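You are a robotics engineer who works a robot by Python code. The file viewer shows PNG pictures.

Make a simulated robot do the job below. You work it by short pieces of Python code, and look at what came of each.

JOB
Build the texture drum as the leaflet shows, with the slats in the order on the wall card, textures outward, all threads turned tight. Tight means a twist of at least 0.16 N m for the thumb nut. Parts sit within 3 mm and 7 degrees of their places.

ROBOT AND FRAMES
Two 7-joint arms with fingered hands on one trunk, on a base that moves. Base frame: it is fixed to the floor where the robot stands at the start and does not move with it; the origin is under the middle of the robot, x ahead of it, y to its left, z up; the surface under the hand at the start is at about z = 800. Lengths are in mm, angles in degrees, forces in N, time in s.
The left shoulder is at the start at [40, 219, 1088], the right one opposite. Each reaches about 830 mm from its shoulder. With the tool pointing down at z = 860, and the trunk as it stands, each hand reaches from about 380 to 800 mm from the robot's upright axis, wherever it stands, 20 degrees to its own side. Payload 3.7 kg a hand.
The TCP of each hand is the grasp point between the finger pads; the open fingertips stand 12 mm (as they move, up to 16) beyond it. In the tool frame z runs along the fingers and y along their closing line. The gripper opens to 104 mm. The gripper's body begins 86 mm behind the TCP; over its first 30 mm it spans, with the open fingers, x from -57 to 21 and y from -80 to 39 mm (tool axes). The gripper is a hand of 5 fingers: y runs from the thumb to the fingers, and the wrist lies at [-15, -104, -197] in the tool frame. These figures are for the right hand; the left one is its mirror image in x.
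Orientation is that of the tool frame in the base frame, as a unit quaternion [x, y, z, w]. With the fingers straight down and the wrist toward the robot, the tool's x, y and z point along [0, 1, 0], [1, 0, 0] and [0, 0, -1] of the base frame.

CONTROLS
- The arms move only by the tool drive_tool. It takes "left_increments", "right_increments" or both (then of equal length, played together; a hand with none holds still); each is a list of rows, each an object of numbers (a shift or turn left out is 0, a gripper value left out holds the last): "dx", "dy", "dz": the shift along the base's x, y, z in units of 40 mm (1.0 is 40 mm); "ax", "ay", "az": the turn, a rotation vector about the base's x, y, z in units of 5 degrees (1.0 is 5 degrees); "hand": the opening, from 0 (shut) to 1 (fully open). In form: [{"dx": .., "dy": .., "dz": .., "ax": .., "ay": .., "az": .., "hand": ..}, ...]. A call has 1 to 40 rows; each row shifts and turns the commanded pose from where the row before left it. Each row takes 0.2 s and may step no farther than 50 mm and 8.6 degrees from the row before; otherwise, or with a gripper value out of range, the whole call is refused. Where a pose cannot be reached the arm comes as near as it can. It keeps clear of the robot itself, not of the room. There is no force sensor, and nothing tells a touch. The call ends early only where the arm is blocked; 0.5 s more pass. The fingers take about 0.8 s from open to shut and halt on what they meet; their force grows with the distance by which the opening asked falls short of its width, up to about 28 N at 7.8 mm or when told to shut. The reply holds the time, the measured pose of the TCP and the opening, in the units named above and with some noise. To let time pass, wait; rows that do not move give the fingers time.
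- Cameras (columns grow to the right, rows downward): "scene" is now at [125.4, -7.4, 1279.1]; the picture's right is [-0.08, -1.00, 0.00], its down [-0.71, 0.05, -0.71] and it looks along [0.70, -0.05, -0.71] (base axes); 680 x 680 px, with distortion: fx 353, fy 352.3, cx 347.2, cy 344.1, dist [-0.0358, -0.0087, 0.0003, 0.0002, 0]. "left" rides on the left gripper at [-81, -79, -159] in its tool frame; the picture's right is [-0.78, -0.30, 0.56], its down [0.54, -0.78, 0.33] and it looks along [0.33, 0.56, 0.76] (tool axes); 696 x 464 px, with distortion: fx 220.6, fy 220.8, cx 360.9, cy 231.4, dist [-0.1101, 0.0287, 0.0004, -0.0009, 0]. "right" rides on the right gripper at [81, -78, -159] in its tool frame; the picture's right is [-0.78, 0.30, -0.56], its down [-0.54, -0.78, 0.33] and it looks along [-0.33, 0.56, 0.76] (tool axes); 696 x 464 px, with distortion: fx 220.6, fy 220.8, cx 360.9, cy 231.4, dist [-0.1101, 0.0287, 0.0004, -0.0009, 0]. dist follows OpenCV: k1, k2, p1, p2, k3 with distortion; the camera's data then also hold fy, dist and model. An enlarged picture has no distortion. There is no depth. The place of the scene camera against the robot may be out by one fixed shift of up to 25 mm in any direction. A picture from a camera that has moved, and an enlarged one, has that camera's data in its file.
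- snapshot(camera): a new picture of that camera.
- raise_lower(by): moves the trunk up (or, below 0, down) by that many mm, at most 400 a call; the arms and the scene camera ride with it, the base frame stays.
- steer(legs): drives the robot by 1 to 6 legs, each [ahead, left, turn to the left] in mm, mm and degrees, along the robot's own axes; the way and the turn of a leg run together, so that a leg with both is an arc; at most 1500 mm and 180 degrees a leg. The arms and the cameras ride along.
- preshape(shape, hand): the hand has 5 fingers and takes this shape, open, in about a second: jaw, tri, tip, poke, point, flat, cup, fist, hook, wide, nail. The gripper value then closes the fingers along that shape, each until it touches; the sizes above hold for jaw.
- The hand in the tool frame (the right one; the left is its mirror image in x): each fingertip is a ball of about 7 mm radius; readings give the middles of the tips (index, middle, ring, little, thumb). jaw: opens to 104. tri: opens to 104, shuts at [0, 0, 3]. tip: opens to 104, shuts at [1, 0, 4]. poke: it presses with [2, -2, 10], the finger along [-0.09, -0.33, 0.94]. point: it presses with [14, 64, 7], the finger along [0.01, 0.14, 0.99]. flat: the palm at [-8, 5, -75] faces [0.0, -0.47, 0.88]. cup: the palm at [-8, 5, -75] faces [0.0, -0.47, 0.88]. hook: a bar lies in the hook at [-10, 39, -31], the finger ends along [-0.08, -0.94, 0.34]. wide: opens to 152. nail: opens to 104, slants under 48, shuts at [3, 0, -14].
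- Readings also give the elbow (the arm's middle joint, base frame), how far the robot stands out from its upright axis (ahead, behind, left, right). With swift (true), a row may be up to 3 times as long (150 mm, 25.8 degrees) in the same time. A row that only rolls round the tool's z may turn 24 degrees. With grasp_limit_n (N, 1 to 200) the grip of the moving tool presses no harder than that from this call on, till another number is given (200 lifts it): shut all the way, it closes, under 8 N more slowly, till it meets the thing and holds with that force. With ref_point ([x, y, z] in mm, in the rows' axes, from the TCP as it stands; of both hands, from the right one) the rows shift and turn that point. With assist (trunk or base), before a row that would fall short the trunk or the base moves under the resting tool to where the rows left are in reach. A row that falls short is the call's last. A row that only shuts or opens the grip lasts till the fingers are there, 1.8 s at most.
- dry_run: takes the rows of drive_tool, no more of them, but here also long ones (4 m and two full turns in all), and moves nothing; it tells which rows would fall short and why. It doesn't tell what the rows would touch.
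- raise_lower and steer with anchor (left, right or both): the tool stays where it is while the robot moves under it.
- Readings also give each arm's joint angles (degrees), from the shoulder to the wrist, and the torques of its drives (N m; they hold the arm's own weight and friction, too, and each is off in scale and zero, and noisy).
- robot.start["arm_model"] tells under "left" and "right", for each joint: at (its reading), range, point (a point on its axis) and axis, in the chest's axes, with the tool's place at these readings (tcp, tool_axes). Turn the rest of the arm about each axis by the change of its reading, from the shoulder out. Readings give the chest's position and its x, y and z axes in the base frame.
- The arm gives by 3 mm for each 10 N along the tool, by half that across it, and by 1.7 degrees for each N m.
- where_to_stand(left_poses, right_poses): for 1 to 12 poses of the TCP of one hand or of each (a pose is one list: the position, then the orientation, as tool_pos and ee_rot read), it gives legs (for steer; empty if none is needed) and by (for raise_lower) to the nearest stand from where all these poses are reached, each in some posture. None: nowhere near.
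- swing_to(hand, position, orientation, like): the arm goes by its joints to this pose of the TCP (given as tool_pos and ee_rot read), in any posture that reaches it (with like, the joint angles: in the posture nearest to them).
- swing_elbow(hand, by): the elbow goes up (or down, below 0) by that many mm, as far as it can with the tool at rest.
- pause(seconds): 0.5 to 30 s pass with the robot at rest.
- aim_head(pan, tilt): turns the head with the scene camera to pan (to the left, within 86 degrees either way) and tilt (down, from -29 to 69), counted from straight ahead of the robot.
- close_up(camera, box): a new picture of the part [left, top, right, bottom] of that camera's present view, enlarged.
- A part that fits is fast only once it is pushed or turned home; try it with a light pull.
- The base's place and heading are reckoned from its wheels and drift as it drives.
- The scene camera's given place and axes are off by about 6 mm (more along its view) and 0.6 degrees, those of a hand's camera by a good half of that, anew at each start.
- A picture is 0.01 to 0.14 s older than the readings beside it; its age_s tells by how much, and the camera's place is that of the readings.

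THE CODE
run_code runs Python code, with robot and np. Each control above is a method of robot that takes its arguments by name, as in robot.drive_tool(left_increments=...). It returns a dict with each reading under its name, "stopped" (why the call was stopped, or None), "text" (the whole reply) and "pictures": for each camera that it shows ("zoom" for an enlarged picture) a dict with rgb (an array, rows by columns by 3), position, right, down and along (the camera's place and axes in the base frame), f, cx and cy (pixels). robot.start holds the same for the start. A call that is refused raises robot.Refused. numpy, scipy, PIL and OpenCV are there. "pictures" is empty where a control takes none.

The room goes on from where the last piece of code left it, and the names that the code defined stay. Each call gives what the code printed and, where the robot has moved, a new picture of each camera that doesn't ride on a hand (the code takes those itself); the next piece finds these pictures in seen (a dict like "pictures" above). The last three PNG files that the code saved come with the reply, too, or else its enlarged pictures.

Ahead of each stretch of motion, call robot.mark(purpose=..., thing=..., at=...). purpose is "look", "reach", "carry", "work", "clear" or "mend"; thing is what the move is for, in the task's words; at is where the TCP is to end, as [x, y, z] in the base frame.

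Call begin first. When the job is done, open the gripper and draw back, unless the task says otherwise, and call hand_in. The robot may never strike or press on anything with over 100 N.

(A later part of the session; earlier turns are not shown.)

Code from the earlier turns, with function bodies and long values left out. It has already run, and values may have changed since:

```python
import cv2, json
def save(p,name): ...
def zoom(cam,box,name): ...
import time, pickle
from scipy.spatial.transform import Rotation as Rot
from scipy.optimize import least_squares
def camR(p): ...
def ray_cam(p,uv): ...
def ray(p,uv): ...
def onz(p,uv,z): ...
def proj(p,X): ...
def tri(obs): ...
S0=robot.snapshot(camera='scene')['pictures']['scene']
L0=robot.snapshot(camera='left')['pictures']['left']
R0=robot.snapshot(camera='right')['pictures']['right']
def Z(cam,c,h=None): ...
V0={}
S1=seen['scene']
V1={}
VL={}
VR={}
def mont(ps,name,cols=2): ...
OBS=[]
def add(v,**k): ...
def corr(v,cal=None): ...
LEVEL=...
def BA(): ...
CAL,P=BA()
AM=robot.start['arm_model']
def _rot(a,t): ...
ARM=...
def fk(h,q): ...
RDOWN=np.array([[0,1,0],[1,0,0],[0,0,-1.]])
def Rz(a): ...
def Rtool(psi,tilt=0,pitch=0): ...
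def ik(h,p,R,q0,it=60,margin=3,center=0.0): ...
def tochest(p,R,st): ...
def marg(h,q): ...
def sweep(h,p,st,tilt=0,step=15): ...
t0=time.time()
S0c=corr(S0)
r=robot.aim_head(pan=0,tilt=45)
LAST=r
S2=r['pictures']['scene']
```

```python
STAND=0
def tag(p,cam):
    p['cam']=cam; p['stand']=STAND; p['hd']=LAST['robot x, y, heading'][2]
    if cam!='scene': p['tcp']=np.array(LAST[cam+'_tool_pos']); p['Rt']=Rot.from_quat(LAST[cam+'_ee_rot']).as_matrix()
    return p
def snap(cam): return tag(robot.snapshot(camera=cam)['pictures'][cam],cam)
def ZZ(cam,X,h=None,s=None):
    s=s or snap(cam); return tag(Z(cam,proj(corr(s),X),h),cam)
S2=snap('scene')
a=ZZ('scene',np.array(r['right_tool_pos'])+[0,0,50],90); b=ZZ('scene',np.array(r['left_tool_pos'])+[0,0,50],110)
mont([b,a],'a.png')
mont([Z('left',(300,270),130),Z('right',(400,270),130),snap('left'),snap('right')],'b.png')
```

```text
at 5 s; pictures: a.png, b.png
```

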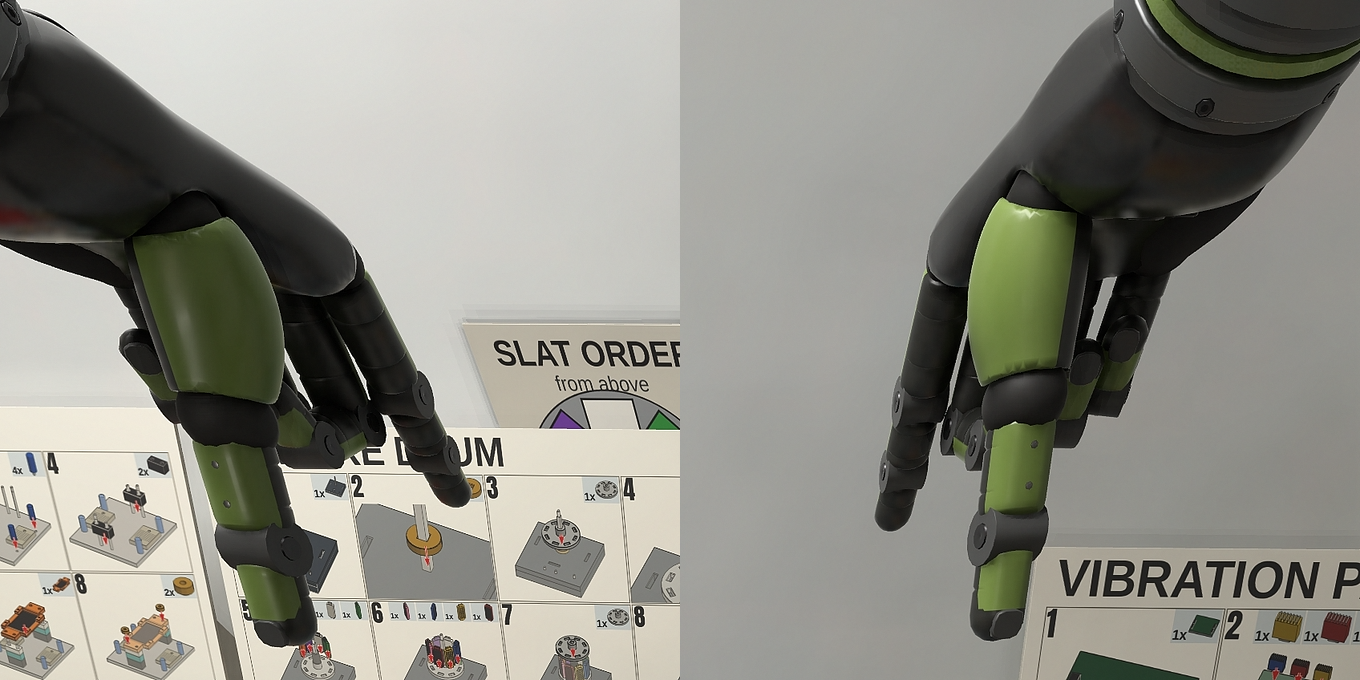

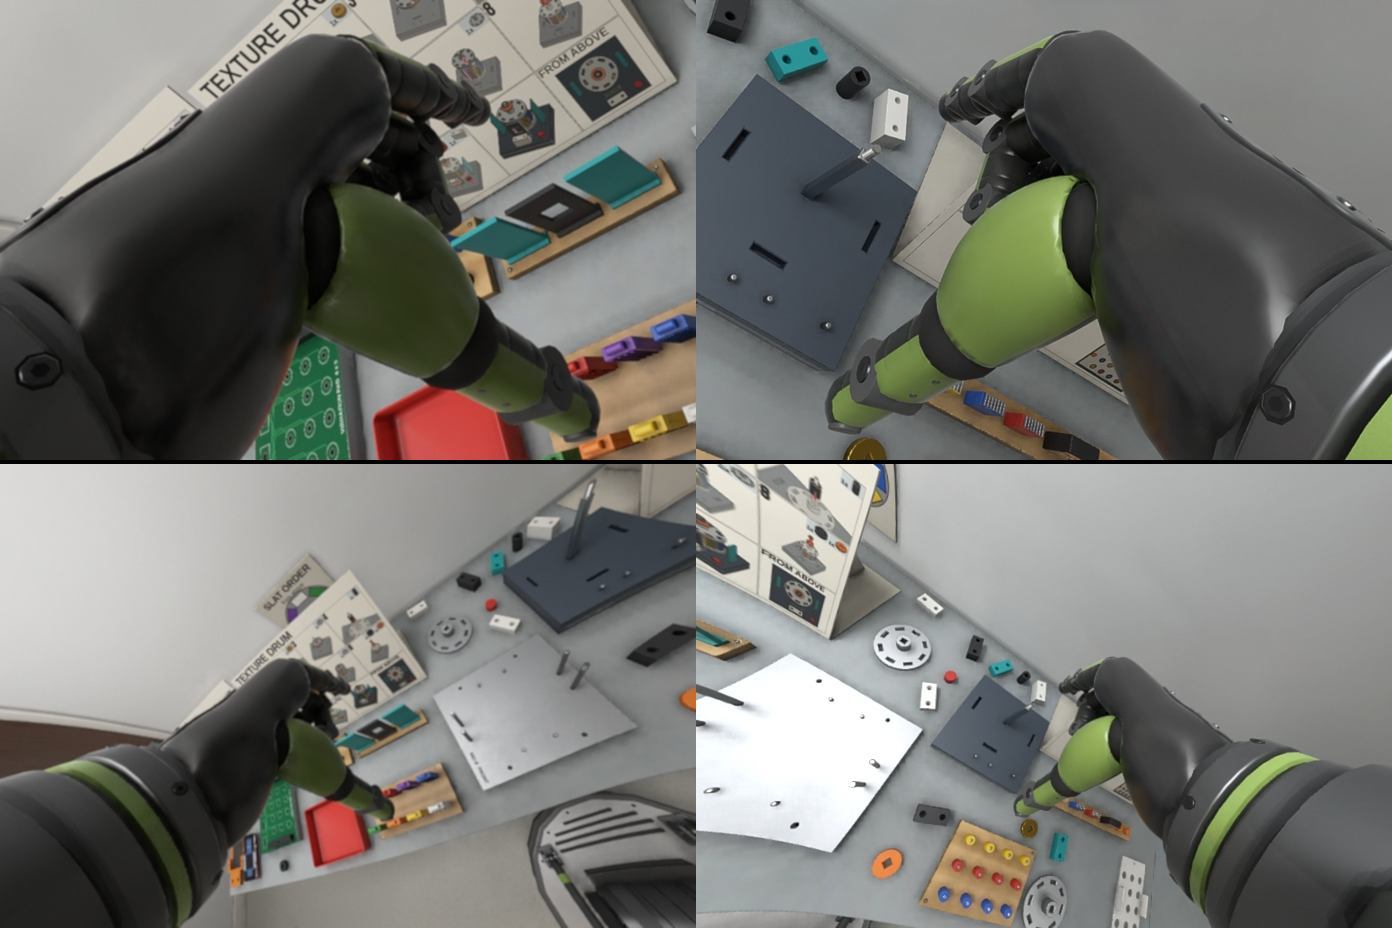

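```python
def totool(v,hand,rd,mirror=False):
    v=corr(v); R=Rot.from_quat(rd[hand+'_ee_rot']).as_matrix(); t=np.array(rd[hand+'_tool_pos']); q=dict(v)
    M=np.diag([-1,1,1]) if mirror else np.eye(3)
    q['position']=M@R.T@(v['position']-t)
    for k in ['right','down','along']: q[k]=M@R.T@v[k]
    return q
ta=totool(a,'right',LAST); tb=totool(b,'left',LAST,True)
for n,(u,w) in dict(midDIP=((287,447),(322,447)),idxPIP=((228,408),(411,398)),idxDIP=((215,474),(443,458)),idxtip=((213,512),(453,490)),thIP=((328,538),(272,544)),thtip=((318,618),(287,620)),idxMCP=((275,265),(325,275)),thMCP=((342,398),(228,418)),littletip=((447,335),(140,345))).items():
    print(n,tri([(ta,u),(tb,w)]))
def onx(v,uv,x):
    d=ray(v,uv)[0]; return v['position']+d*(x-v['position'][0])/d[0]
print('ring DIP',onx(ta,(385,432),-27),'little DIP',onx(ta,(428,402),-41))
def overlay(v,pts,rad=None,col=(255,0,0),im=None):
    im=v['rgb'].copy() if im is None else im
    for i,X in enumerate(np.atleast_2d(pts)):
        u=proj(v,X); d=(np.array(X)-v['position'])@v['along']
        cv2.circle(im,(int(round(u[0]*8)),int(round(u[1]*8))),int(8*(2 if rad is None else v['f']*np.atleast_1d(rad)[i%len(np.atleast_1d(rad))]/d)),col,1,cv2.LINE_AA,3)
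    return im
mont([overlay(tb,LAST['right_fingertips'],7),overlay(ta,LAST['right_fingertips'],7)],'a.png')
def ortho(v,c,z,half,res=4):
    v=corr(v); n=int(2*half*res); g=(np.arange(n)-(n-1)/2)/res
    X=np.stack([np.repeat((c[0]-g)[:,None],n,1),np.repeat((c[1]-g)[None,:],n,0),np.full((n,n),z)],-1).reshape(-1,3)
    uv=proj(v,X).reshape(n,n,2).astype(np.float32)
    return cv2.remap(v['rgb'],uv[...,0],uv[...,1],cv2.INTER_CUBIC)
vb=ZZ('scene',[500,-370,800],110)
mont([ortho(vb,(500,-370),796,140,2.4),ortho(VR['brass'],P['brass'],P['brass'][2],28,12)],'b.png')
```

```text
midDIP (array([ 16.47, -37.26, -38.14]), array([2.33, 2.33]))
idxPIP (array([ 22.13,   9.51, -39.52]), array([2.2, 2.2]))
idxDIP (array([ 17.32,  21.43, -16.95]), array([1.78, 1.78]))
idxtip (array([12.97, 26.52, -3.67]), array([1.93, 1.93]))
thIP (array([  7.73, -66.44, -20.48]), array([2.2, 2.2]))
thtip (array([  7.82, -77.33,  -1.54]), array([2.5, 2.5]))
idxMCP (array([ 26.11, -13.85, -78.81]), array([1.26, 1.26]))
thMCP (array([ 16.51, -67.4 , -55.42]), array([1.52, 1.52]))
littletip (array([-21.33, -37.  , -65.64]), array([1.92, 1.92]))
ring DIP [-27.    -3.8  -32.93] little DIP [-41.     2.67 -40.05]
at 5 s; pictures: a.png, b.png
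```

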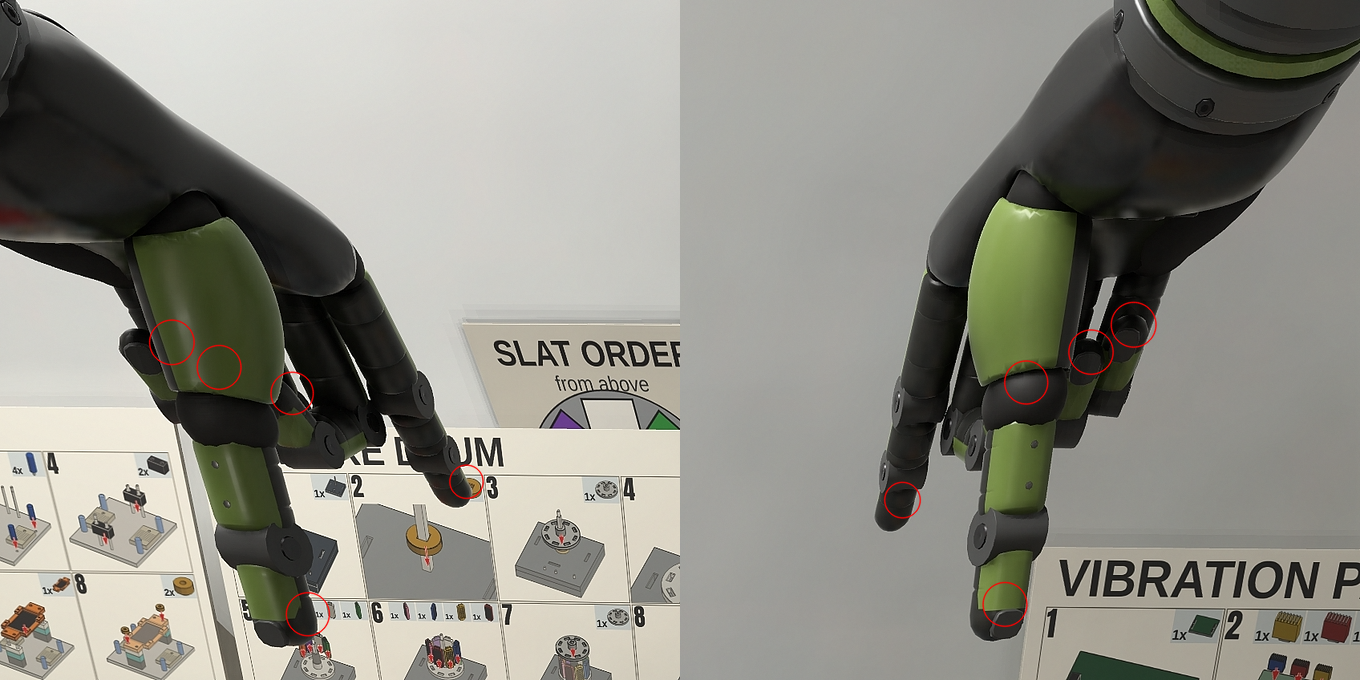

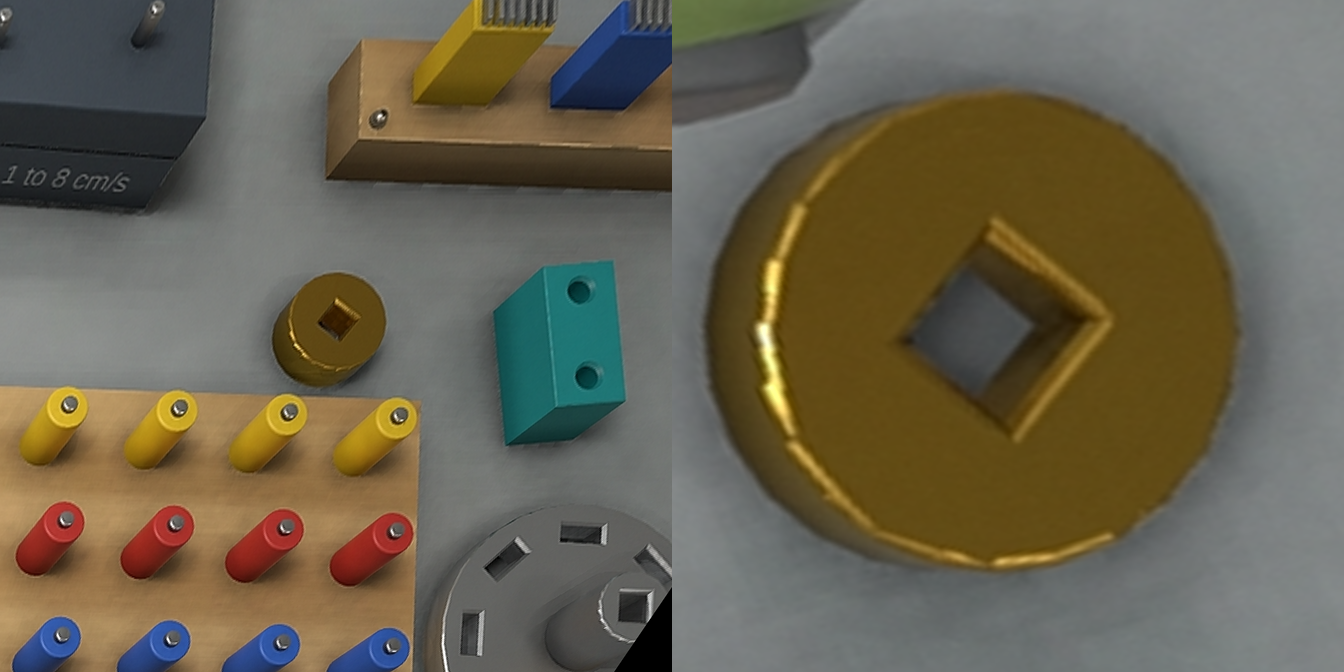

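```python
rng=np.random.default_rng(0)
def best(h,p,R,st,n=10,seeds=()):
    pc,Rc=tochest(p,R,st); out=[]
    r_=ARM[h]['rng']
    for s in list(seeds)+[ARM[h]['at']]+[r_[:,0]+(r_[:,1]-r_[:,0])*(0.15+0.7*rng.random(7)) for i in range(n)]:
        q,e,el=ik(h,pc,Rc,s,70,center=0.4)
        if e<1: out.append((marg(h,q),q,el))
    out.sort(key=lambda t:-t[0]); return out
C=np.array([681,-198.])
def slot(a): return C+38*np.array([np.cos(np.radians(a)),np.sin(np.radians(a))])
tasks=[('left','rack0',(383,410,875),-1,-30),('left','rack180',(380,278,875),179,-30),('left','rack180b',(383,410,875),179,-30),('left','rack180c',(437,276,875),179,-30),
 ('left','orange',(*slot(86),915),-94,-30),('left','purple',(*slot(41),915),41,-30),('left','purple-',(*slot(41),915),-139,-30),('left','white',(*slot(-4),915),-4,-30),('left','green',(*slot(-49),915),-49,-30),('left','blue',(*slot(-94),915),-94,-30),('left','yellow',(*slot(-139),915),41,-30),('left','yellow-',(*slot(-139),915),-139,-30),
 ('left','nut',(360,760,806),30,0),('left','guard',(572,400,880),-5,0),
 ('right','brass',(501,-366,803),100,27),('right','disc2',(371,-465,818),30,27),('right','disc1',(726,75,818),60,15),('right','spacer',(829,-195,825),10,20),('right','block',(818,-251,820),107,0),('right','block2',(818,-251,820),17,0),('right','orange',(371,-133,802),90,0),('right','shaft',(*C,845),45,27)]
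t0=time.time()
for st in [(130,-170,0,1225),(130,-170,0,1150),(130,-120,-10,1200),(150,-200,-5,1200)]:
    print(st,[(n,(lambda o:round(o[0][0]) if o else None)(best(h,p,Rtool(psi,t),st,5))) for h,n,p,psi,t in tasks])
print(time.time()-t0)
```

```text
(130, -170, 0, 1225) [('rack0', 48), ('rack180', 3), ('rack180b', 3), ('rack180c', 11), ('orange', None), ('purple', 30), ('purple-', None), ('white', 45), ('green', 29), ('blue', None), ('yellow', 25), ('yellow-', None), ('nut', None), ('guard', 58), ('brass', 38), ('disc2', 29), ('disc1', None), ('spacer', None), ('block', None), ('block2', 29), ('orange', 20), ('shaft', 45)]
(130, -170, 0, 1150) [('rack0', 33), ('rack180', 3), ('rack180b', 16), ('rack180c', 4), ('orange', None), ('purple', 30), ('purple-', None), ('white', 45), ('green', 31), ('blue', None), ('yellow', 15), ('yellow-', None), ('nut', None), ('guard', 57), ('brass', 38), ('disc2', 19), ('disc1', None), ('spacer', 27), ('block', None), ('block2', 26), ('orange', 16), ('shaft', 36)]
(130, -120, -10, 1200) [('rack0', 36), ('rack180', 6), ('rack180b', 21), ('rack180c', 7), ('orange', None), ('purple', 26), ('purple-', None), ('white', 50), ('green', 39), ('blue', None), ('yellow', 12), ('yellow-', None), ('nut', None), ('guard', 44), ('brass', 26), ('disc2', 37), ('disc1', None), ('spacer', None), ('block', None), ('block2', None), ('orange', 24), ('shaft', 21)]
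(150, -200, -5, 1200) [('rack0', 34), ('rack180', 6), ('rack180b', 33), ('rack180c', 10), ('orange', 9), ('purple', 27), ('purple-', None), ('white', 49), ('green', 45), ('blue', None), ('yellow', 23), ('yellow-', None), ('nut', None), ('guard', 46), ('brass', 42), ('disc2', 14), ('disc1', None), ('spacer', None), ('block', None), ('block2', 22), ('orange', 26), ('shaft', 37)]
21.70589303970337
at 5 s; pictures: none, as the robot has not moved
```

```python
l=snap('left'); v=tag(Z('left',(600,400),100),'left'); save(v,'a.png')
for z in (150,250,350): print(z,onz(corr(l),[(560,340),(590,405),(660,395),(610,440)],z).ravel(), onz(corr(S2),(350,606),z))
def pose(p,R): return [float(x) for x in p]+[float(x) for x in Rot.from_matrix(R).as_quat()]
L=[pose(p,Rtool(psi,t)) for h,n,p,psi,t in tasks if h=='left' and n in('rack0','rack180','rack180c','orange','purple','white','green','blue','yellow')]
R_=[pose(p,Rtool(psi,t)) for h,n,p,psi,t in tasks if h=='right' and n in('brass','disc2','spacer','block2','shaft','orange')]
print(robot.where_to_stand(left_poses=L)['text'])
print(robot.where_to_stand(right_poses=R_)['text'])
print(robot.where_to_stand(left_poses=L,right_poses=R_)['text'])
```

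```text
150 [241.23  38.87 150.    49.04  87.3  150.    51.56 -82.23 150.   -28.39 104.82 150.  ] [263.24   0.94 150.  ]
250 [252.05  48.52 250.    76.71  92.71 250.    79.01 -61.95 250.     6.08 108.69 250.  ] [249.82   1.02 250.  ]
350 [262.87  58.18 350.   104.39  98.12 350.   106.46 -41.68 350.    40.54 112.56 350.  ] [236.4    1.11 350.  ]
legs: [[300.0, -150.0, 0.0]]
by: 100.0
legs: [[225.0, -75.0, 0.0]]
by: 100.0
legs: [[225.0, -225.0, 0.0]]
by: 100.0
at 5 s; pictures: scene, a.png
```

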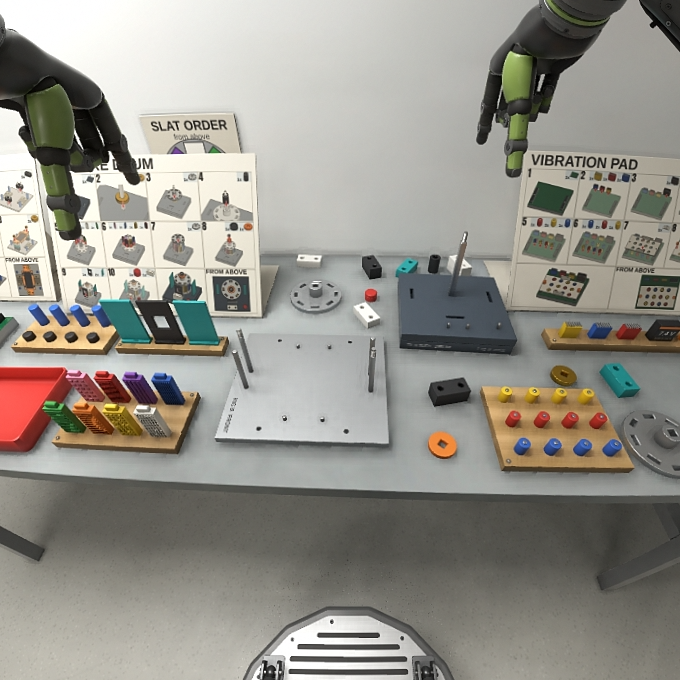

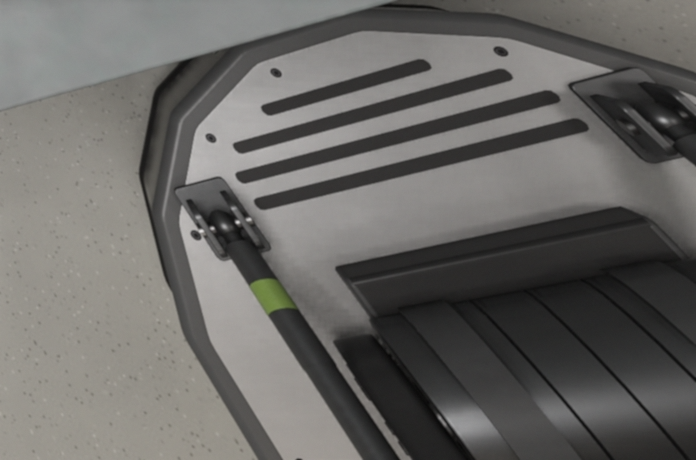

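```python
FT=[]  # fingertip sightings
robot.mark(purpose='reach',thing='brass washer',at=[501,-366,802])
LAST=robot.raise_lower(by=110); LAST=robot.aim_head(pan=0,tilt=65)
print(LAST['text'])
```

```text
t: 8.2
left_tool_pos: [443.2, 229.9, 1243.3]
left_ee_rot: [0.707, 0.708, -0.001, 0.0]
left_width: 104.0
left_shape: tip
left_fingertips: [[0.1, 58.3, 2.1], [9.3, -3.1, -46.8], [25.3, -6.8, -55.7], [36.4, -7.9, -62.5], [-0.1, -59.6, 1.5]]
left_joint angles: [101.4, 49.7, -53.2, 109.6, 79.5, -110.7, 52.7]
left_joint torques: [10.31, -0.82, 5.32, -2.55, -0.42, 0.76, -0.01]
left_elbow: [250.1, 448.0, 1254.5]
right_tool_pos: [563.9, -172.2, 1248.6]
right_ee_rot: [0.707, 0.708, -0.001, -0.001]
right_width: 103.9
right_shape: nail
right_fingertips: [[0.4, 58.3, 2.0], [-9.3, -3.4, -46.7], [-24.9, -8.3, -55.4], [-35.5, -8.2, -62.3], [0.3, -60.3, 2.3]]
right_joint angles: [106.9, 33.4, -67.5, 82.3, -108.2, 98.3, -135.8]
right_joint torques: [16.04, -0.98, 4.72, 0.58, -0.4, -0.62, 0.11]
right_elbow: [301.3, -377.2, 1286.4]
trunk travel left (down, up): [-435.0, 36.0]
robot x, y, heading: [0.5, -0.9, 0.2]
stands out: [631.0, 318.0, 529.0, 455.0]
chest position: [2.9, 0.1, 1197.3]
chest axes: [[1.0, 0.0, -0.0026], [0.0, 1.0, -0.0004], [0.0026, 0.0004, 1.0]]
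head pan, tilt: [0.0, 65.0]
at 8 s; pictures: scene
```

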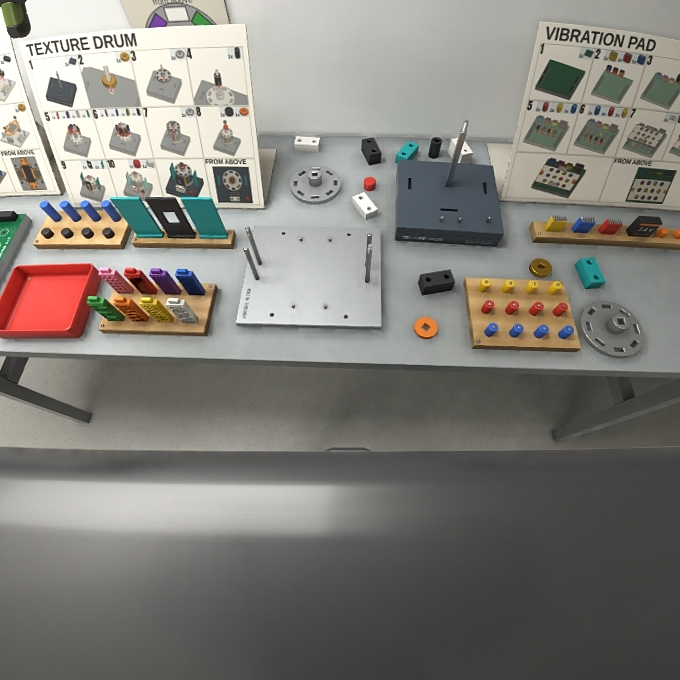

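```python
def patch(v,X,half,res):
    v=corr(v); n=int(2*half*res)|1; g=(np.arange(n)-(n-1)/2)/res
    G=np.stack([np.repeat((X[0]-g)[:,None],n,1),np.repeat((X[1]-g)[None,:],n,0),np.full((n,n),X[2])],-1).reshape(-1,3)
    uv=proj(v,G).reshape(n,n,2).astype(np.float32)
    H,W=v['rgb'].shape[:2]
    ok=(uv[...,0]>=0)&(uv[...,0]<W-1)&(uv[...,1]>=0)&(uv[...,1]<H-1)
    return cv2.remap(v['rgb'],uv[...,0],uv[...,1],cv2.INTER_CUBIC),ok
def feat(im,s=1.2):
    g=cv2.GaussianBlur(im.astype(np.float32),(0,0),s)
    gx=cv2.Sobel(g,cv2.CV_32F,1,0); gy=cv2.Sobel(g,cv2.CV_32F,0,1)
    return np.sqrt(np.sqrt((gx**2+gy**2).sum(2))+1)
def match(vref,uvref,X,vnew,half=8,search=7,res=6):
    Xr=onz(corr(vref),uvref,X[2])
    T,ok=patch(vref,Xr,half,res)
    if not ok.all(): return None
    I,ok=patch(vnew,X,half+search,res)
    if ok.mean()<0.8: return None
    m=cv2.matchTemplate(feat(I),feat(T),cv2.TM_CCOEFF_NORMED)
    i,j=np.unravel_index(m.argmax(),m.shape)
    if not(0<i<m.shape[0]-1 and 0<j<m.shape[1]-1): return None
    di=0.5*(m[i-1,j]-m[i+1,j])/(m[i-1,j]-2*m[i,j]+m[i+1,j]); dj=0.5*(m[i,j-1]-m[i,j+1])/(m[i,j-1]-2*m[i,j]+m[i,j+1])
    Y=np.array([X[0]-(i+di-(m.shape[0]-1)/2)/res,X[1]-(j+dj-(m.shape[1]-1)/2)/res,X[2]])
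    return proj(corr(vnew),Y),m[i,j],Y-X
MANUAL=list(OBS)
PLANAR=['hBL','hBR','hFL','hFR','w1a','w1b','w2a','w2b','w3a','w3b','t1a','t1b','t2a','t2b','k2a','k2b','k1a','k1b','orange','brass','hub1','hub2','rsR','gsR','gsL','cFL','cFR','cBL','cBR','bBL','bBR','bFL','y2','y3','y4','r2','r3','r4','b4']
def harvest(cam,names=None,thr=0.72,search=7,keep=True,maxd=1100):
    s=snap(cam); sc=corr(s); H,W=s['rgb'].shape[:2]; got=[]; tiles=[]
    for n in (names or PLANAR):
        X=P[n]; d=X-sc['position']
        if d@sc['along']<0.45*np.linalg.norm(d) or np.linalg.norm(d)>maxd: continue
        u=proj(sc,X)
        if not(15<u[0]<W-15 and 15<u[1]<H-15): continue
        v=None
        for t in tiles:
            w=proj(corr(t),X); mg=t['f']*16/np.linalg.norm(d)
            if mg<w[0]<t['rgb'].shape[1]-mg and mg<w[1]<t['rgb'].shape[0]-mg: v=t;break
        if v is None: v=tag(Z(cam,u),cam); tiles.append(v)
        bestm=None; dn=d/np.linalg.norm(d)
        for m,vr,uv in MANUAL:
            if m!=n: continue
            o=match(vr,uv,X,v,search=search)
            if o and (bestm is None or o[1]>bestm[1]): bestm=o
        if bestm and bestm[1]>thr: got.append((n,v,bestm[0],bestm[1],bestm[2]))
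    if got:
        D=np.array([g[4][:2] for g in got]); print(cam,len(got),'median shift',np.median(D,0),'spread',np.median(np.abs(D-np.median(D,0)),0))
    if keep:
        for g in got: OBS.append(g[:3])
    return got
t0=time.time()
for c in ['scene','left','right']:
    g=harvest(c); print([(x[0],round(float(x[3]),2)) for x in g])
print(time.time()-t0)
CAL,P=BA(); print(P['tip'],P['bBL'],np.linalg.norm(P['bBL']-P['bBR']),np.linalg.norm(P['bBL']-P['bFL']))
```

```text
scene 35 median shift [-1.26  0.98] spread [0.45 0.6 ]
[('hBL', 0.97), ('hBR', 0.98), ('hFL', 0.97), ('hFR', 0.96), ('w1a', 0.93), ('w1b', 0.95), ('w2a', 0.95), ('w2b', 0.96), ('w3b', 0.88), ('t1a', 0.95), ('t1b', 0.96), ('t2a', 0.95), ('t2b', 0.96), ('k2a', 0.94), ('k2b', 0.95), ('k1a', 0.93), ('k1b', 0.93), ('orange', 0.96), ('brass', 0.88), ('hub1', 0.95), ('hub2', 0.95), ('rsR', 0.93), ('gsR', 0.9), ('cFL', 0.79), ('cFR', 0.85), ('cBL', 0.8), ('bBL', 0.87), ('bBR', 0.81), ('bFL', 0.89), ('y3', 0.85), ('y4', 0.81), ('r2', 0.96), ('r3', 0.96), ('r4', 0.93), ('b4', 0.95)]
left 24 median shift [ 0.22 -0.59] spread [0.27 0.22]
[('hBL', 0.97), ('hBR', 0.97), ('hFL', 0.98), ('hFR', 0.92), ('w1a', 0.98), ('w1b', 0.98), ('w2a', 0.94), ('w2b', 0.95), ('w3a', 0.97), ('w3b', 0.97), ('t1a', 0.97), ('t1b', 0.97), ('k2a', 0.77), ('k2b', 0.75), ('k1a', 0.95), ('k1b', 0.96), ('orange', 0.73), ('hub1', 0.97), ('rsR', 0.97), ('gsR', 0.94), ('gsL', 0.92), ('cFL', 0.97), ('cBL', 0.93), ('bBR', 0.98)]
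right 32 median shift [-1.66 -0.48] spread [0.76 0.72]
[('hBL', 0.95), ('hBR', 0.97), ('hFL', 0.92), ('hFR', 0.96), ('w1a', 0.88), ('w1b', 0.89), ('w2a', 0.8), ('w2b', 0.8), ('w3a', 0.97), ('w3b', 0.97), ('t1a', 0.97), ('t1b', 0.98), ('t2a', 0.95), ('t2b', 0.95), ('k2b', 0.94), ('k1a', 0.96), ('k1b', 0.96), ('orange', 0.97), ('brass', 0.85), ('hub1', 0.96), ('hub2', 0.94), ('gsR', 0.91), ('cBL', 0.88), ('bBL', 0.95), ('bBR', 0.79), ('bFL', 0.79), ('y2', 0.96), ('y3', 0.95), ('y4', 0.95), ('r3', 0.95), ('r4', 0.95), ('b4', 0.96)]
32.312405586242676
rms 1.3422935162559375 [(np.float64(6.2), 'swhite', 'left'), (np.float64(5.7), 'bBR', 'right'), (np.float64(4.3), 'spurple', 'scene'), (np.float64(3.6), 'sblue', 'scene'), (np.float64(3.5), 'hFL', 'right'), (np.float64(3.3), 'gsR', 'right'), (np.float64(3.3), 'tip', 'right'), (np.float64(3.1), 'swhite', 'scene')]
{'scene': array([  4.93,   2.39,  -1.16,   0.11,  -0.26,   0.18,  -4.92,   8.06, -15.21]), 'left': array([ 1.65, -2.14,  0.01,  0.07, -0.38,  0.36]), 'right': array([-1.23, -0.38, -4.44,  0.29,  0.36,  0.37])}
sd [0.46 0.54 0.31 0.04 0.04 0.02 2.28 2.07 2.46 2.06 2.19 2.45 0.05 0.05 0.04 2.03 1.71 2.79 0.05 0.05 0.04] [2.31 2.12 2.52]
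[ 680.75 -197.8   971.94] [ 758.5  -103.61  836.96] 199.78440605844267 189.91642621610902
at 8 s; pictures: 142_zoom.png, 143_zoom.png, 144_zoom.png
```

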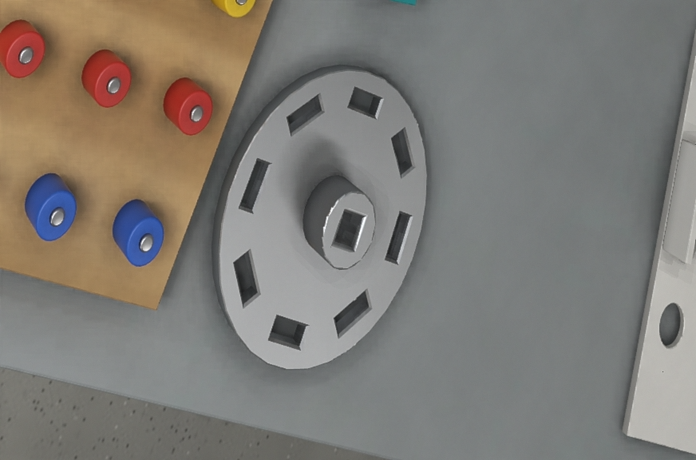

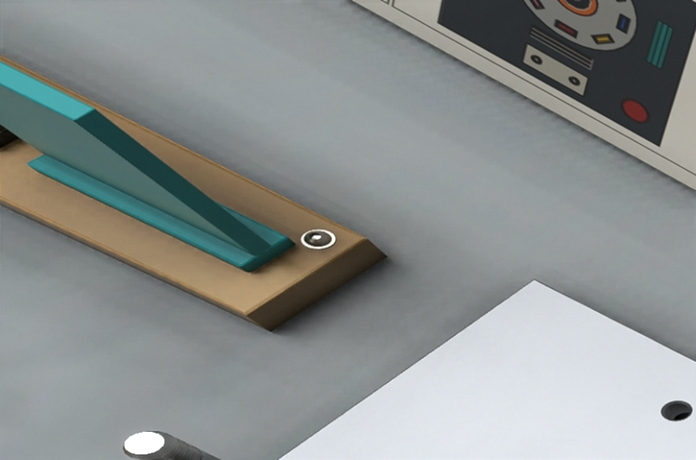

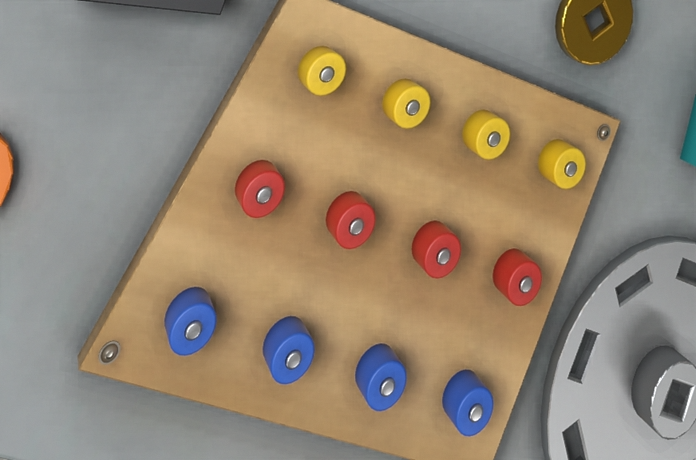

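```python
from scipy.sparse import lil_matrix
STC={0:np.zeros(3)}   # per-stand correction: dx,dy,dheading about the point STP
STP={0:np.zeros(3)}
SHOT={}
def skey(v): return (v['cam'],v['stand'])+tuple(np.round(v['position'],1))
def s2w(p,stand=None,stc=None):
    stand=STAND if stand is None else stand; c=(stc or STC)[stand]
    return (np.array(p,float)-STP[stand])@Rz(c[2]).T+STP[stand]+[c[0],c[1],0]
def w2s(p):
    c=STC[STAND]; return (np.array(p,float)-STP[STAND]-[c[0],c[1],0])@Rz(c[2])+STP[STAND]
def corr(v,cal=None,stc=None,shot=None):
    if v.get('done'): return v
    cal=cal or CAL; stc=stc or STC; shot=SHOT if shot is None else shot
    c=cal[v['cam']]; 
    if '_R' not in v:
        U,_,Vt=np.linalg.svd(camR(v)); v['_R']=U@Vt; v['_k']=skey(v)
    R=v['_R']; d=shot.get(v['_k'],np.zeros(6))
    q=dict(v); q['done']=True
    pos=np.array(v['position'],float)+R.T@(c[:3]+d[:3])
    if v['cam']=='scene': pos=pos+Rz(v['hd'])@c[6:9]
    R2=Rot.from_rotvec(np.radians(c[3:6]+d[3:])).as_matrix().T@R
    q['position']=s2w(pos,v['stand'],stc); q['right'],q['down'],q['along']=R2@Rz(stc[v['stand']][2]).T
    return q
def BA(verbose=True):
    global CAL,P,STC,SHOT
    names=sorted({o[0] for o in OBS}); idx={n:i for i,n in enumerate(names)}
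    X0=np.array([P[n] if n in P else tri([(corr(v),uv) for m,v,uv in OBS if m==n])[0] for n in names])
    grp={}
    for n,v,uv in OBS:
        corr(v); g=grp.setdefault(v['_k'],(v,[],[])); g[1].append(idx[n]); g[2].append(np.r_[ray_cam(v,uv)[0,:2],v['f']])
    keys=list(grp); sts=[s for s in STC if s!=0]
    o1=21; o2=o1+3*len(sts); o3=o2+6*len(keys)
    sig=np.array([3.5,3.5,5,.35,.35,.35,12,12,12]+[2,2,3,.25,.25,.25]*2); ss=np.array([.35]*3+[.06]*3)
    def unpack(x):
        stc={0:np.zeros(3)}; stc.update({s:x[o1+3*i:o1+3*i+3] for i,s in enumerate(sts)})
        return dict(scene=x[:9],left=x[9:15],right=x[15:21]),stc,{k:x[o2+6*i:o2+6*i+6] for i,k in enumerate(keys)},x[o3:].reshape(-1,3)
    def gres(k,cal,stc,shot,X):
        v,ii,m=grp[k]; m=np.array(m); q=corr(v,cal,stc,shot); d=X[ii]-q['position']; c=d@camR(q).T
        dist=np.linalg.norm(d,axis=1); w=1/np.sqrt((1.0/m[:,2]/ (c[:,2]/dist))**2+(0.15/c[:,2])**2)
        return ((c[:,:2]/c[:,2:]-m[:,:2])*w[:,None]).ravel()
    LV=[[idx[n] for n in L if n in idx] for L in LEVEL]
    def rest(x):
        X=x[o3:].reshape(-1,3)
        return np.concatenate([(X[L,2]-X[L,2].mean())/0.15 for L in LV]+[x[:21]/sig,x[o1:o2]/30,x[o2:o3]/np.tile(ss,len(keys))])
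    def f(x):
        u=unpack(x); return np.concatenate([gres(k,*u) for k in keys]+[rest(x)])
    def jac(x):
        r0=f(x); J=np.zeros((len(r0),len(x))); row=0; e=1e-4
        for gi,k in enumerate(keys):
            v,ii,m=grp[k]; n=2*len(ii); b=r0[row:row+n]
            cols=list(dict(scene=range(9),left=range(9,15),right=range(15,21))[v['cam']])+list(range(o2+6*gi,o2+6*gi+6))
            if v['stand']!=0: j=o1+3*sts.index(v['stand']); cols+=[j,j+1,j+2]
            for c in cols:
                y=x.copy(); y[c]+=e; J[row:row+n,c]=(gres(k,*unpack(y))-b)/e
            for a_ in range(3):
                y=x.copy(); y[o3+a_::3]+=e; d=(gres(k,*unpack(y))-b)/e
                J[row+np.arange(n),o3+3*np.repeat(ii,2)+a_]=d
            row+=n
        b=r0[row:]
        for c in range(len(x)):
            if c>=o3 and (c-o3)%3!=2: continue
            y=x.copy(); y[c]+=e; J[row:,c]=(rest(y)-b)/e
        return r0,J,row
    x=np.r_[CAL['scene'],CAL['left'],CAL['right'],np.ravel([STC[s] for s in sts]),np.ravel([SHOT.get(k,np.zeros(6)) for k in keys]),X0.ravel()]
    for it in range(6):
        r0,J,row=jac(x); w=np.ones(len(r0)); w[:row]=1/(1+(r0[:row]/(2.0 if it>1 else 20))**2)
        H=J.T@(J*w[:,None])+1e-8*np.eye(len(x)); x=x-np.linalg.solve(H,J.T@(w*r0))
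    CAL,STC,SHOT,X=unpack(x); P.update(dict(zip(names,X))); sd=np.sqrt(np.diag(np.linalg.inv(H)))
    if verbose:
        r0=f(x); print('BA rms',r0[:row].std().round(2),'shot rms',np.sqrt((x[o2:o3].reshape(-1,6)**2).mean(0)),'tip',P['tip'],'sd',sd[o3+3*idx['tip']:][:3])
        print(CAL,STC[STAND],'sd',sd[9:21])
BA()
v=corr(V0['brass'])
print('plug rack',onz(v,[(98,190),(680,172)],800),onz(v,[(113,153)],815),'plug base',onz(v,[(160,120),(250,118)],815))
pb=onz(v,(160,120),815); 
def height(v,uv,xy):
    d=ray(v,uv)[0]; t=((np.array(xy[:2])-v['position'][:2])@d[:2])/(d[:2]@d[:2]); return (v['position']+t*d)[2]
print('plug h',height(v,(185,55),pb),height(v,(200,27),pb+[4,-3,0]))
print('motor rack corner',onz(v,[(355,397),(0,407)],815),'teal',onz(v,[(420,254),(534,393),(622,380)],P['t2a'][2]))
for n in ['brass','hub2','hub1','orange','y3','y4','b4','r4','spacer','w3a','w3b','red','pin1','pin2','pin3','bFL','bBL','bBR','swhite']: print(n,P[n],end=';')
mont([ortho(V0['disc2'],P['hub2'],810,62,5),ortho(V0['disc2'],P['hub2'],P['hub2'][2],20,15.5)],'a.png')
```

```text
BA rms 0.54 shot rms [0.09 0.2  0.17 0.03 0.03 0.02] tip [ 678.57 -198.02  973.08] sd [2.08 1.83 2.33]
{'scene': array([  4.31,   3.07,  -1.32,   0.05,  -0.23,   0.08,  -4.57,   6.51, -14.67]), 'left': array([ 2.41, -0.66,  0.22,  0.08, -0.21,  0.2 ]), 'right': array([-0.58, -1.8 , -3.88,  0.05,  0.25,  0.14])} [0. 0. 0.] sd [1.54 1.53 1.97 0.1  0.09 0.11 1.56 1.52 1.98 0.1  0.1  0.11]
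plug rack [[ 565.36 -365.36  800.  ]
 [ 558.59 -561.66  800.  ]] [ 567.21 -365.83  815.  ] plug base [[ 581.45 -388.12  815.  ]
 [ 580.07 -418.22  815.  ]]
plug h 842.2479793977147 850.6460371962298
motor rack corner [[ 461.93 -391.47  815.  ]
 [ 466.24 -287.82  815.  ]] teal [[ 510.92 -435.68  820.29]
 [ 455.34 -438.63  820.29]
 [ 458.04 -466.62  820.29]]
brass [ 499.22 -361.68  811.  ];hub2 [ 370.02 -459.76  831.27];hub1 [721.53  72.84 831.25];orange [ 371.41 -131.18  807.35];y3 [ 441.48 -321.51  836.74];y4 [ 439.91 -363.37  836.76];b4 [ 351.99 -360.48  836.78];r4 [ 395.89 -362.23  836.74];spacer [ 823.16 -193.43  837.09];w3a [ 828.74 -244.31  832.2 ];w3b [ 796.01 -254.56  832.13];red [716.3  -43.34 817.82];pin1 [ 582.71 -173.52  848.55];pin2 [ 579.9  -207.29  848.79];pin3 [ 580.87 -262.66  850.37];bFL [567.44 -89.73 838.2 ];bBL [ 755.91 -104.27  838.28];bBR [ 740.58 -303.04  838.23];swhite [380.71 273.99 883.74];
at 8 s; pictures: a.png
```

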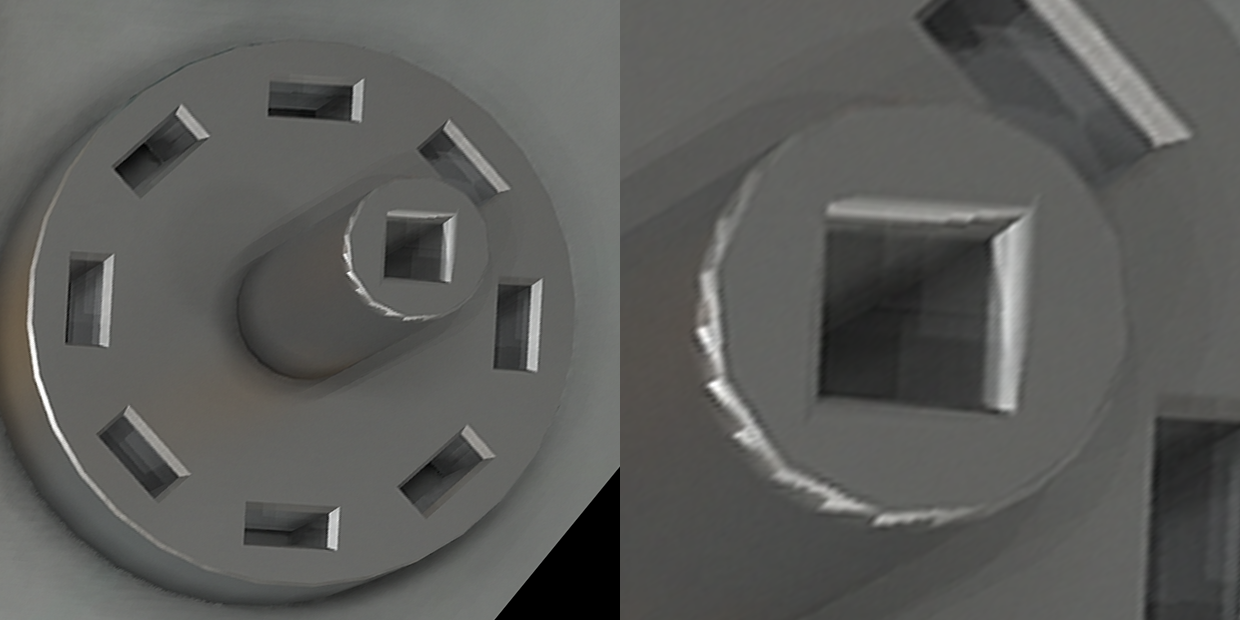

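```python
S3=snap('scene')
print('vib leaflet TL',tri([(corr(S0),(486,146)),(corr(S3),(540,22)),(corr(S2),(522,152))]),'BL',onz(corr(S0),(477,302),801),onz(corr(S3),(502,204),801),'bottom right',onz(corr(S0),(664,299),801), 'foot',onz(corr(S0),(454,256),803))
print('drum leaflet TR',tri([(corr(S0),(219,156)),(corr(S3),(246,24)),(corr(L0),(352,107)),(corr(S2),(255,154))]),'BR',onz(corr(S0),(236,322),801),onz(corr(R0),(135,175),801),'TL',tri([(corr(S3),(17,29)),(corr(S1),(497,131))]),'foot',onz(corr(S0),(251,269),803))
print('wall',onz(corr(S0),[(250,258),(470,254)],801),'edge',onz(corr(S0),[(5,497),(340,488),(675,473)],801))
rd2=dict(right_tool_pos=[563.9,-172.2,1138.1],right_ee_rot=[0.707,0.708,-0.001,-0.001],left_tool_pos=[442.9,228.7,1132.7],left_ee_rot=[0.707,0.708,-0.001,0.0])
ta=totool(a,'right',rd2); tb=totool(b,'left',rd2,True)
hr=tag(Z('right',(370,250),58),'right'); hl=tag(Z('left',(350,250),58),'left')
thr=totool(hr,'right',LAST); thl=totool(hl,'left',LAST,True)
ft=LAST['right_fingertips']
mont([overlay(tb,ft,7),overlay(ta,ft,7),overlay(thl,ft,7),overlay(thr,ft,7)],'a.png')
```

```text
vib leaflet TL (array([ 841.74, -328.76, 1057.22]), array([1.73, 2.39, 2.79])) BL [ 680.85 -320.34  801.  ] [ 668.62 -322.45  801.  ] bottom right [ 663.11 -745.8   801.  ] foot [ 861.05 -323.65  803.  ]
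drum leaflet TR (array([ 788.14,  168.53, 1067.63]), array([1.24, 2.05, 2.22, 1.07])) BR [656.01 177.29 801.  ] [657.24 177.47 801.  ] TL (array([1002.05,  721.85, 1017.14]), array([5.54, 5.54])) foot [842.18 169.29 803.  ]
wall [[ 895.15  178.44  801.  ]
 [ 870.84 -368.06  801.  ]] edge [[ 321.7   445.28  801.  ]
 [ 309.73   -8.39  801.  ]
 [ 286.36 -477.07  801.  ]]
at 8 s; pictures: a.png
```

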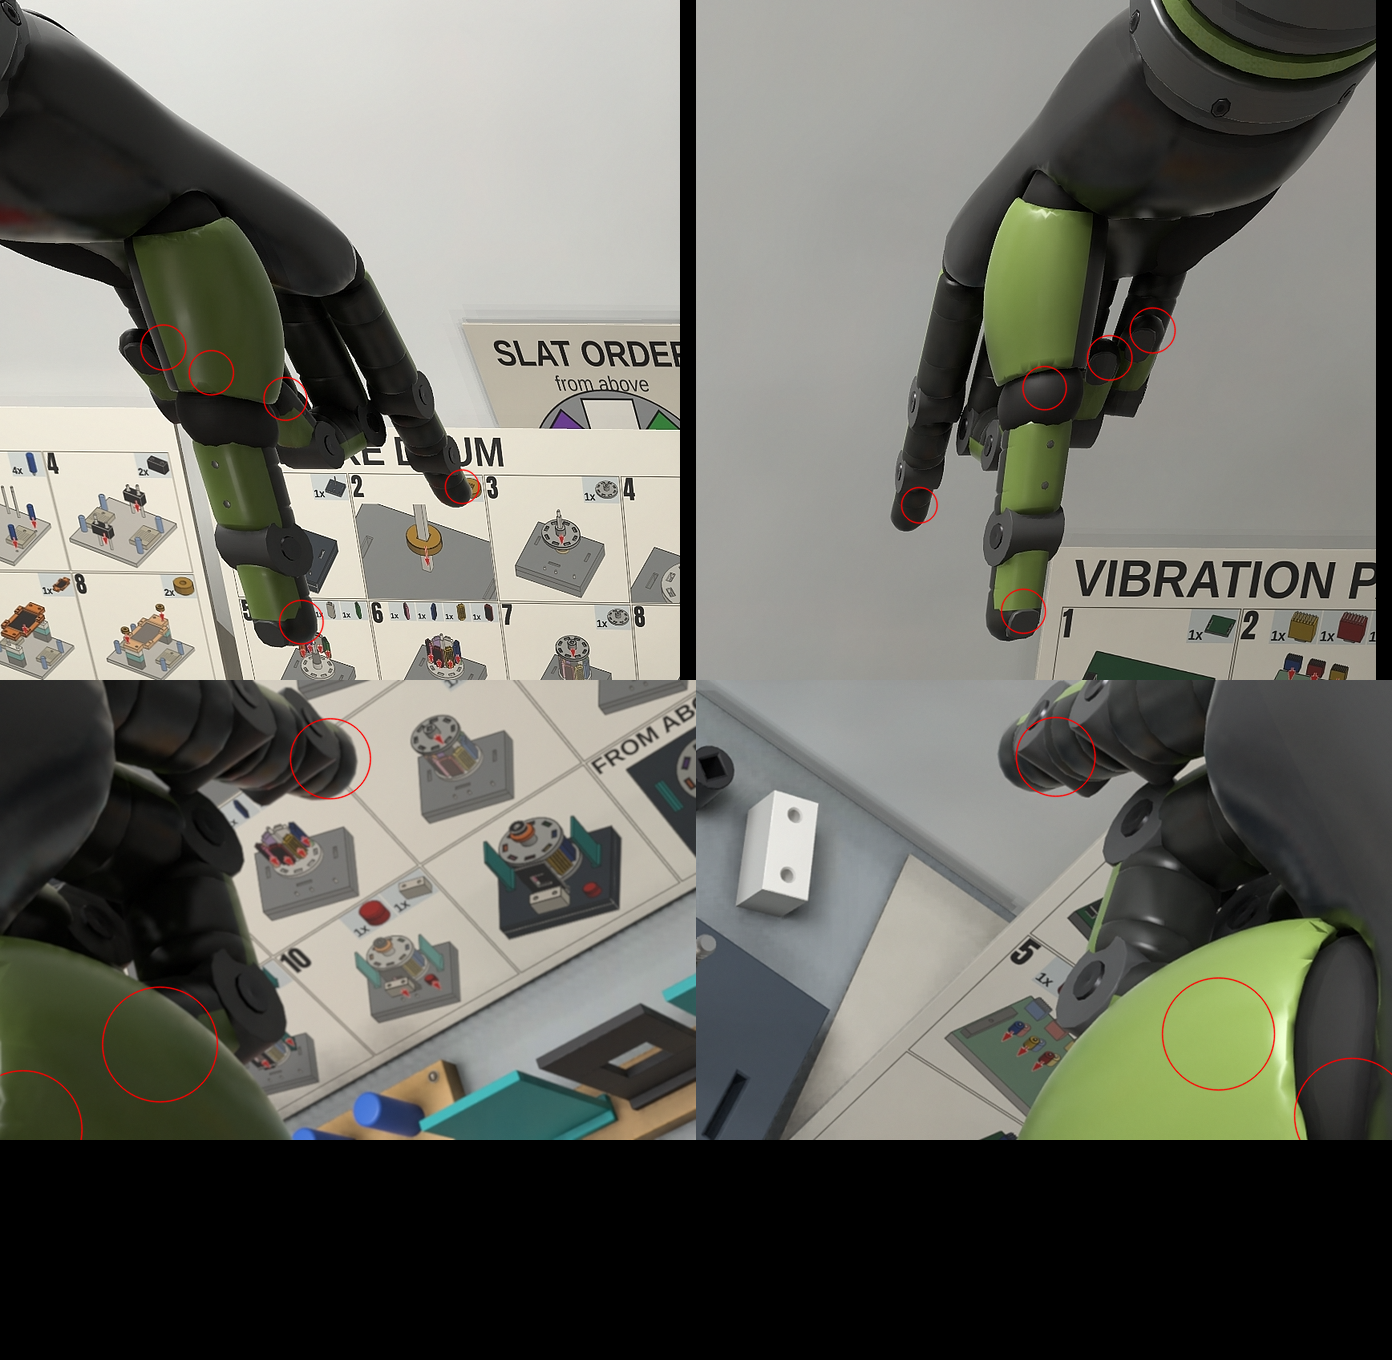

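```python
for n,u in dict(midPIP=[(374,420),(271,432),(205,145),(439,135)],midDIP=[(326,445),(289,447),(250,317),(389,300)]).items():
    print(n,tri(list(zip([tb,ta,thl,thr],u))))
print('idxPIP',onx(tb,(421,400),12),onx(ta,(218,407),12),'idxDIP',onx(tb,(451,458),9),onx(ta,(206,474),9),'thIP',onx(tb,(290,546),10),onx(ta,(298,541),10))
print('ringDIP low',onx(ta,(385,447),-29),'littleDIP low',onx(ta,(430,415),-43))
print(tri([(corr(S0),(486,146)),(corr(S3),(540,22))]), onz(corr(S0),(486,146),1067.6),onz(corr(S3),(540,22),1067.6))
v1=ZZ('scene',[680,-330,810]); v2=ZZ('scene',[800,-330,1040]); 
mont([v1,v2],'a.png')
```

```text
midPIP (array([ -3.57,  33.32, -29.02]), array([3.33, 2.55, 2.97, 3.31]))
midDIP (array([ -1.92,   2.74, -30.68]), array([4.94, 4.27, 3.46, 3.08]))
idxPIP [ 12.    35.59 -35.91] [ 12.    55.6  -30.63] idxDIP [  9.    44.42 -13.3 ] [ 9.   60.76 -7.93] thIP [ 10.   -59.39 -21.47] [ 10.   -45.84 -13.76]
ringDIP low [-29.     0.12 -29.5 ] littleDIP low [-43.     5.44 -37.49]
(array([ 822.14, -321.3 , 1064.35]), array([1.24, 1.24])) [ 811.28 -315.09 1067.6 ] [ 813.02 -318.62 1067.6 ]
at 8 s; pictures: a.png
```

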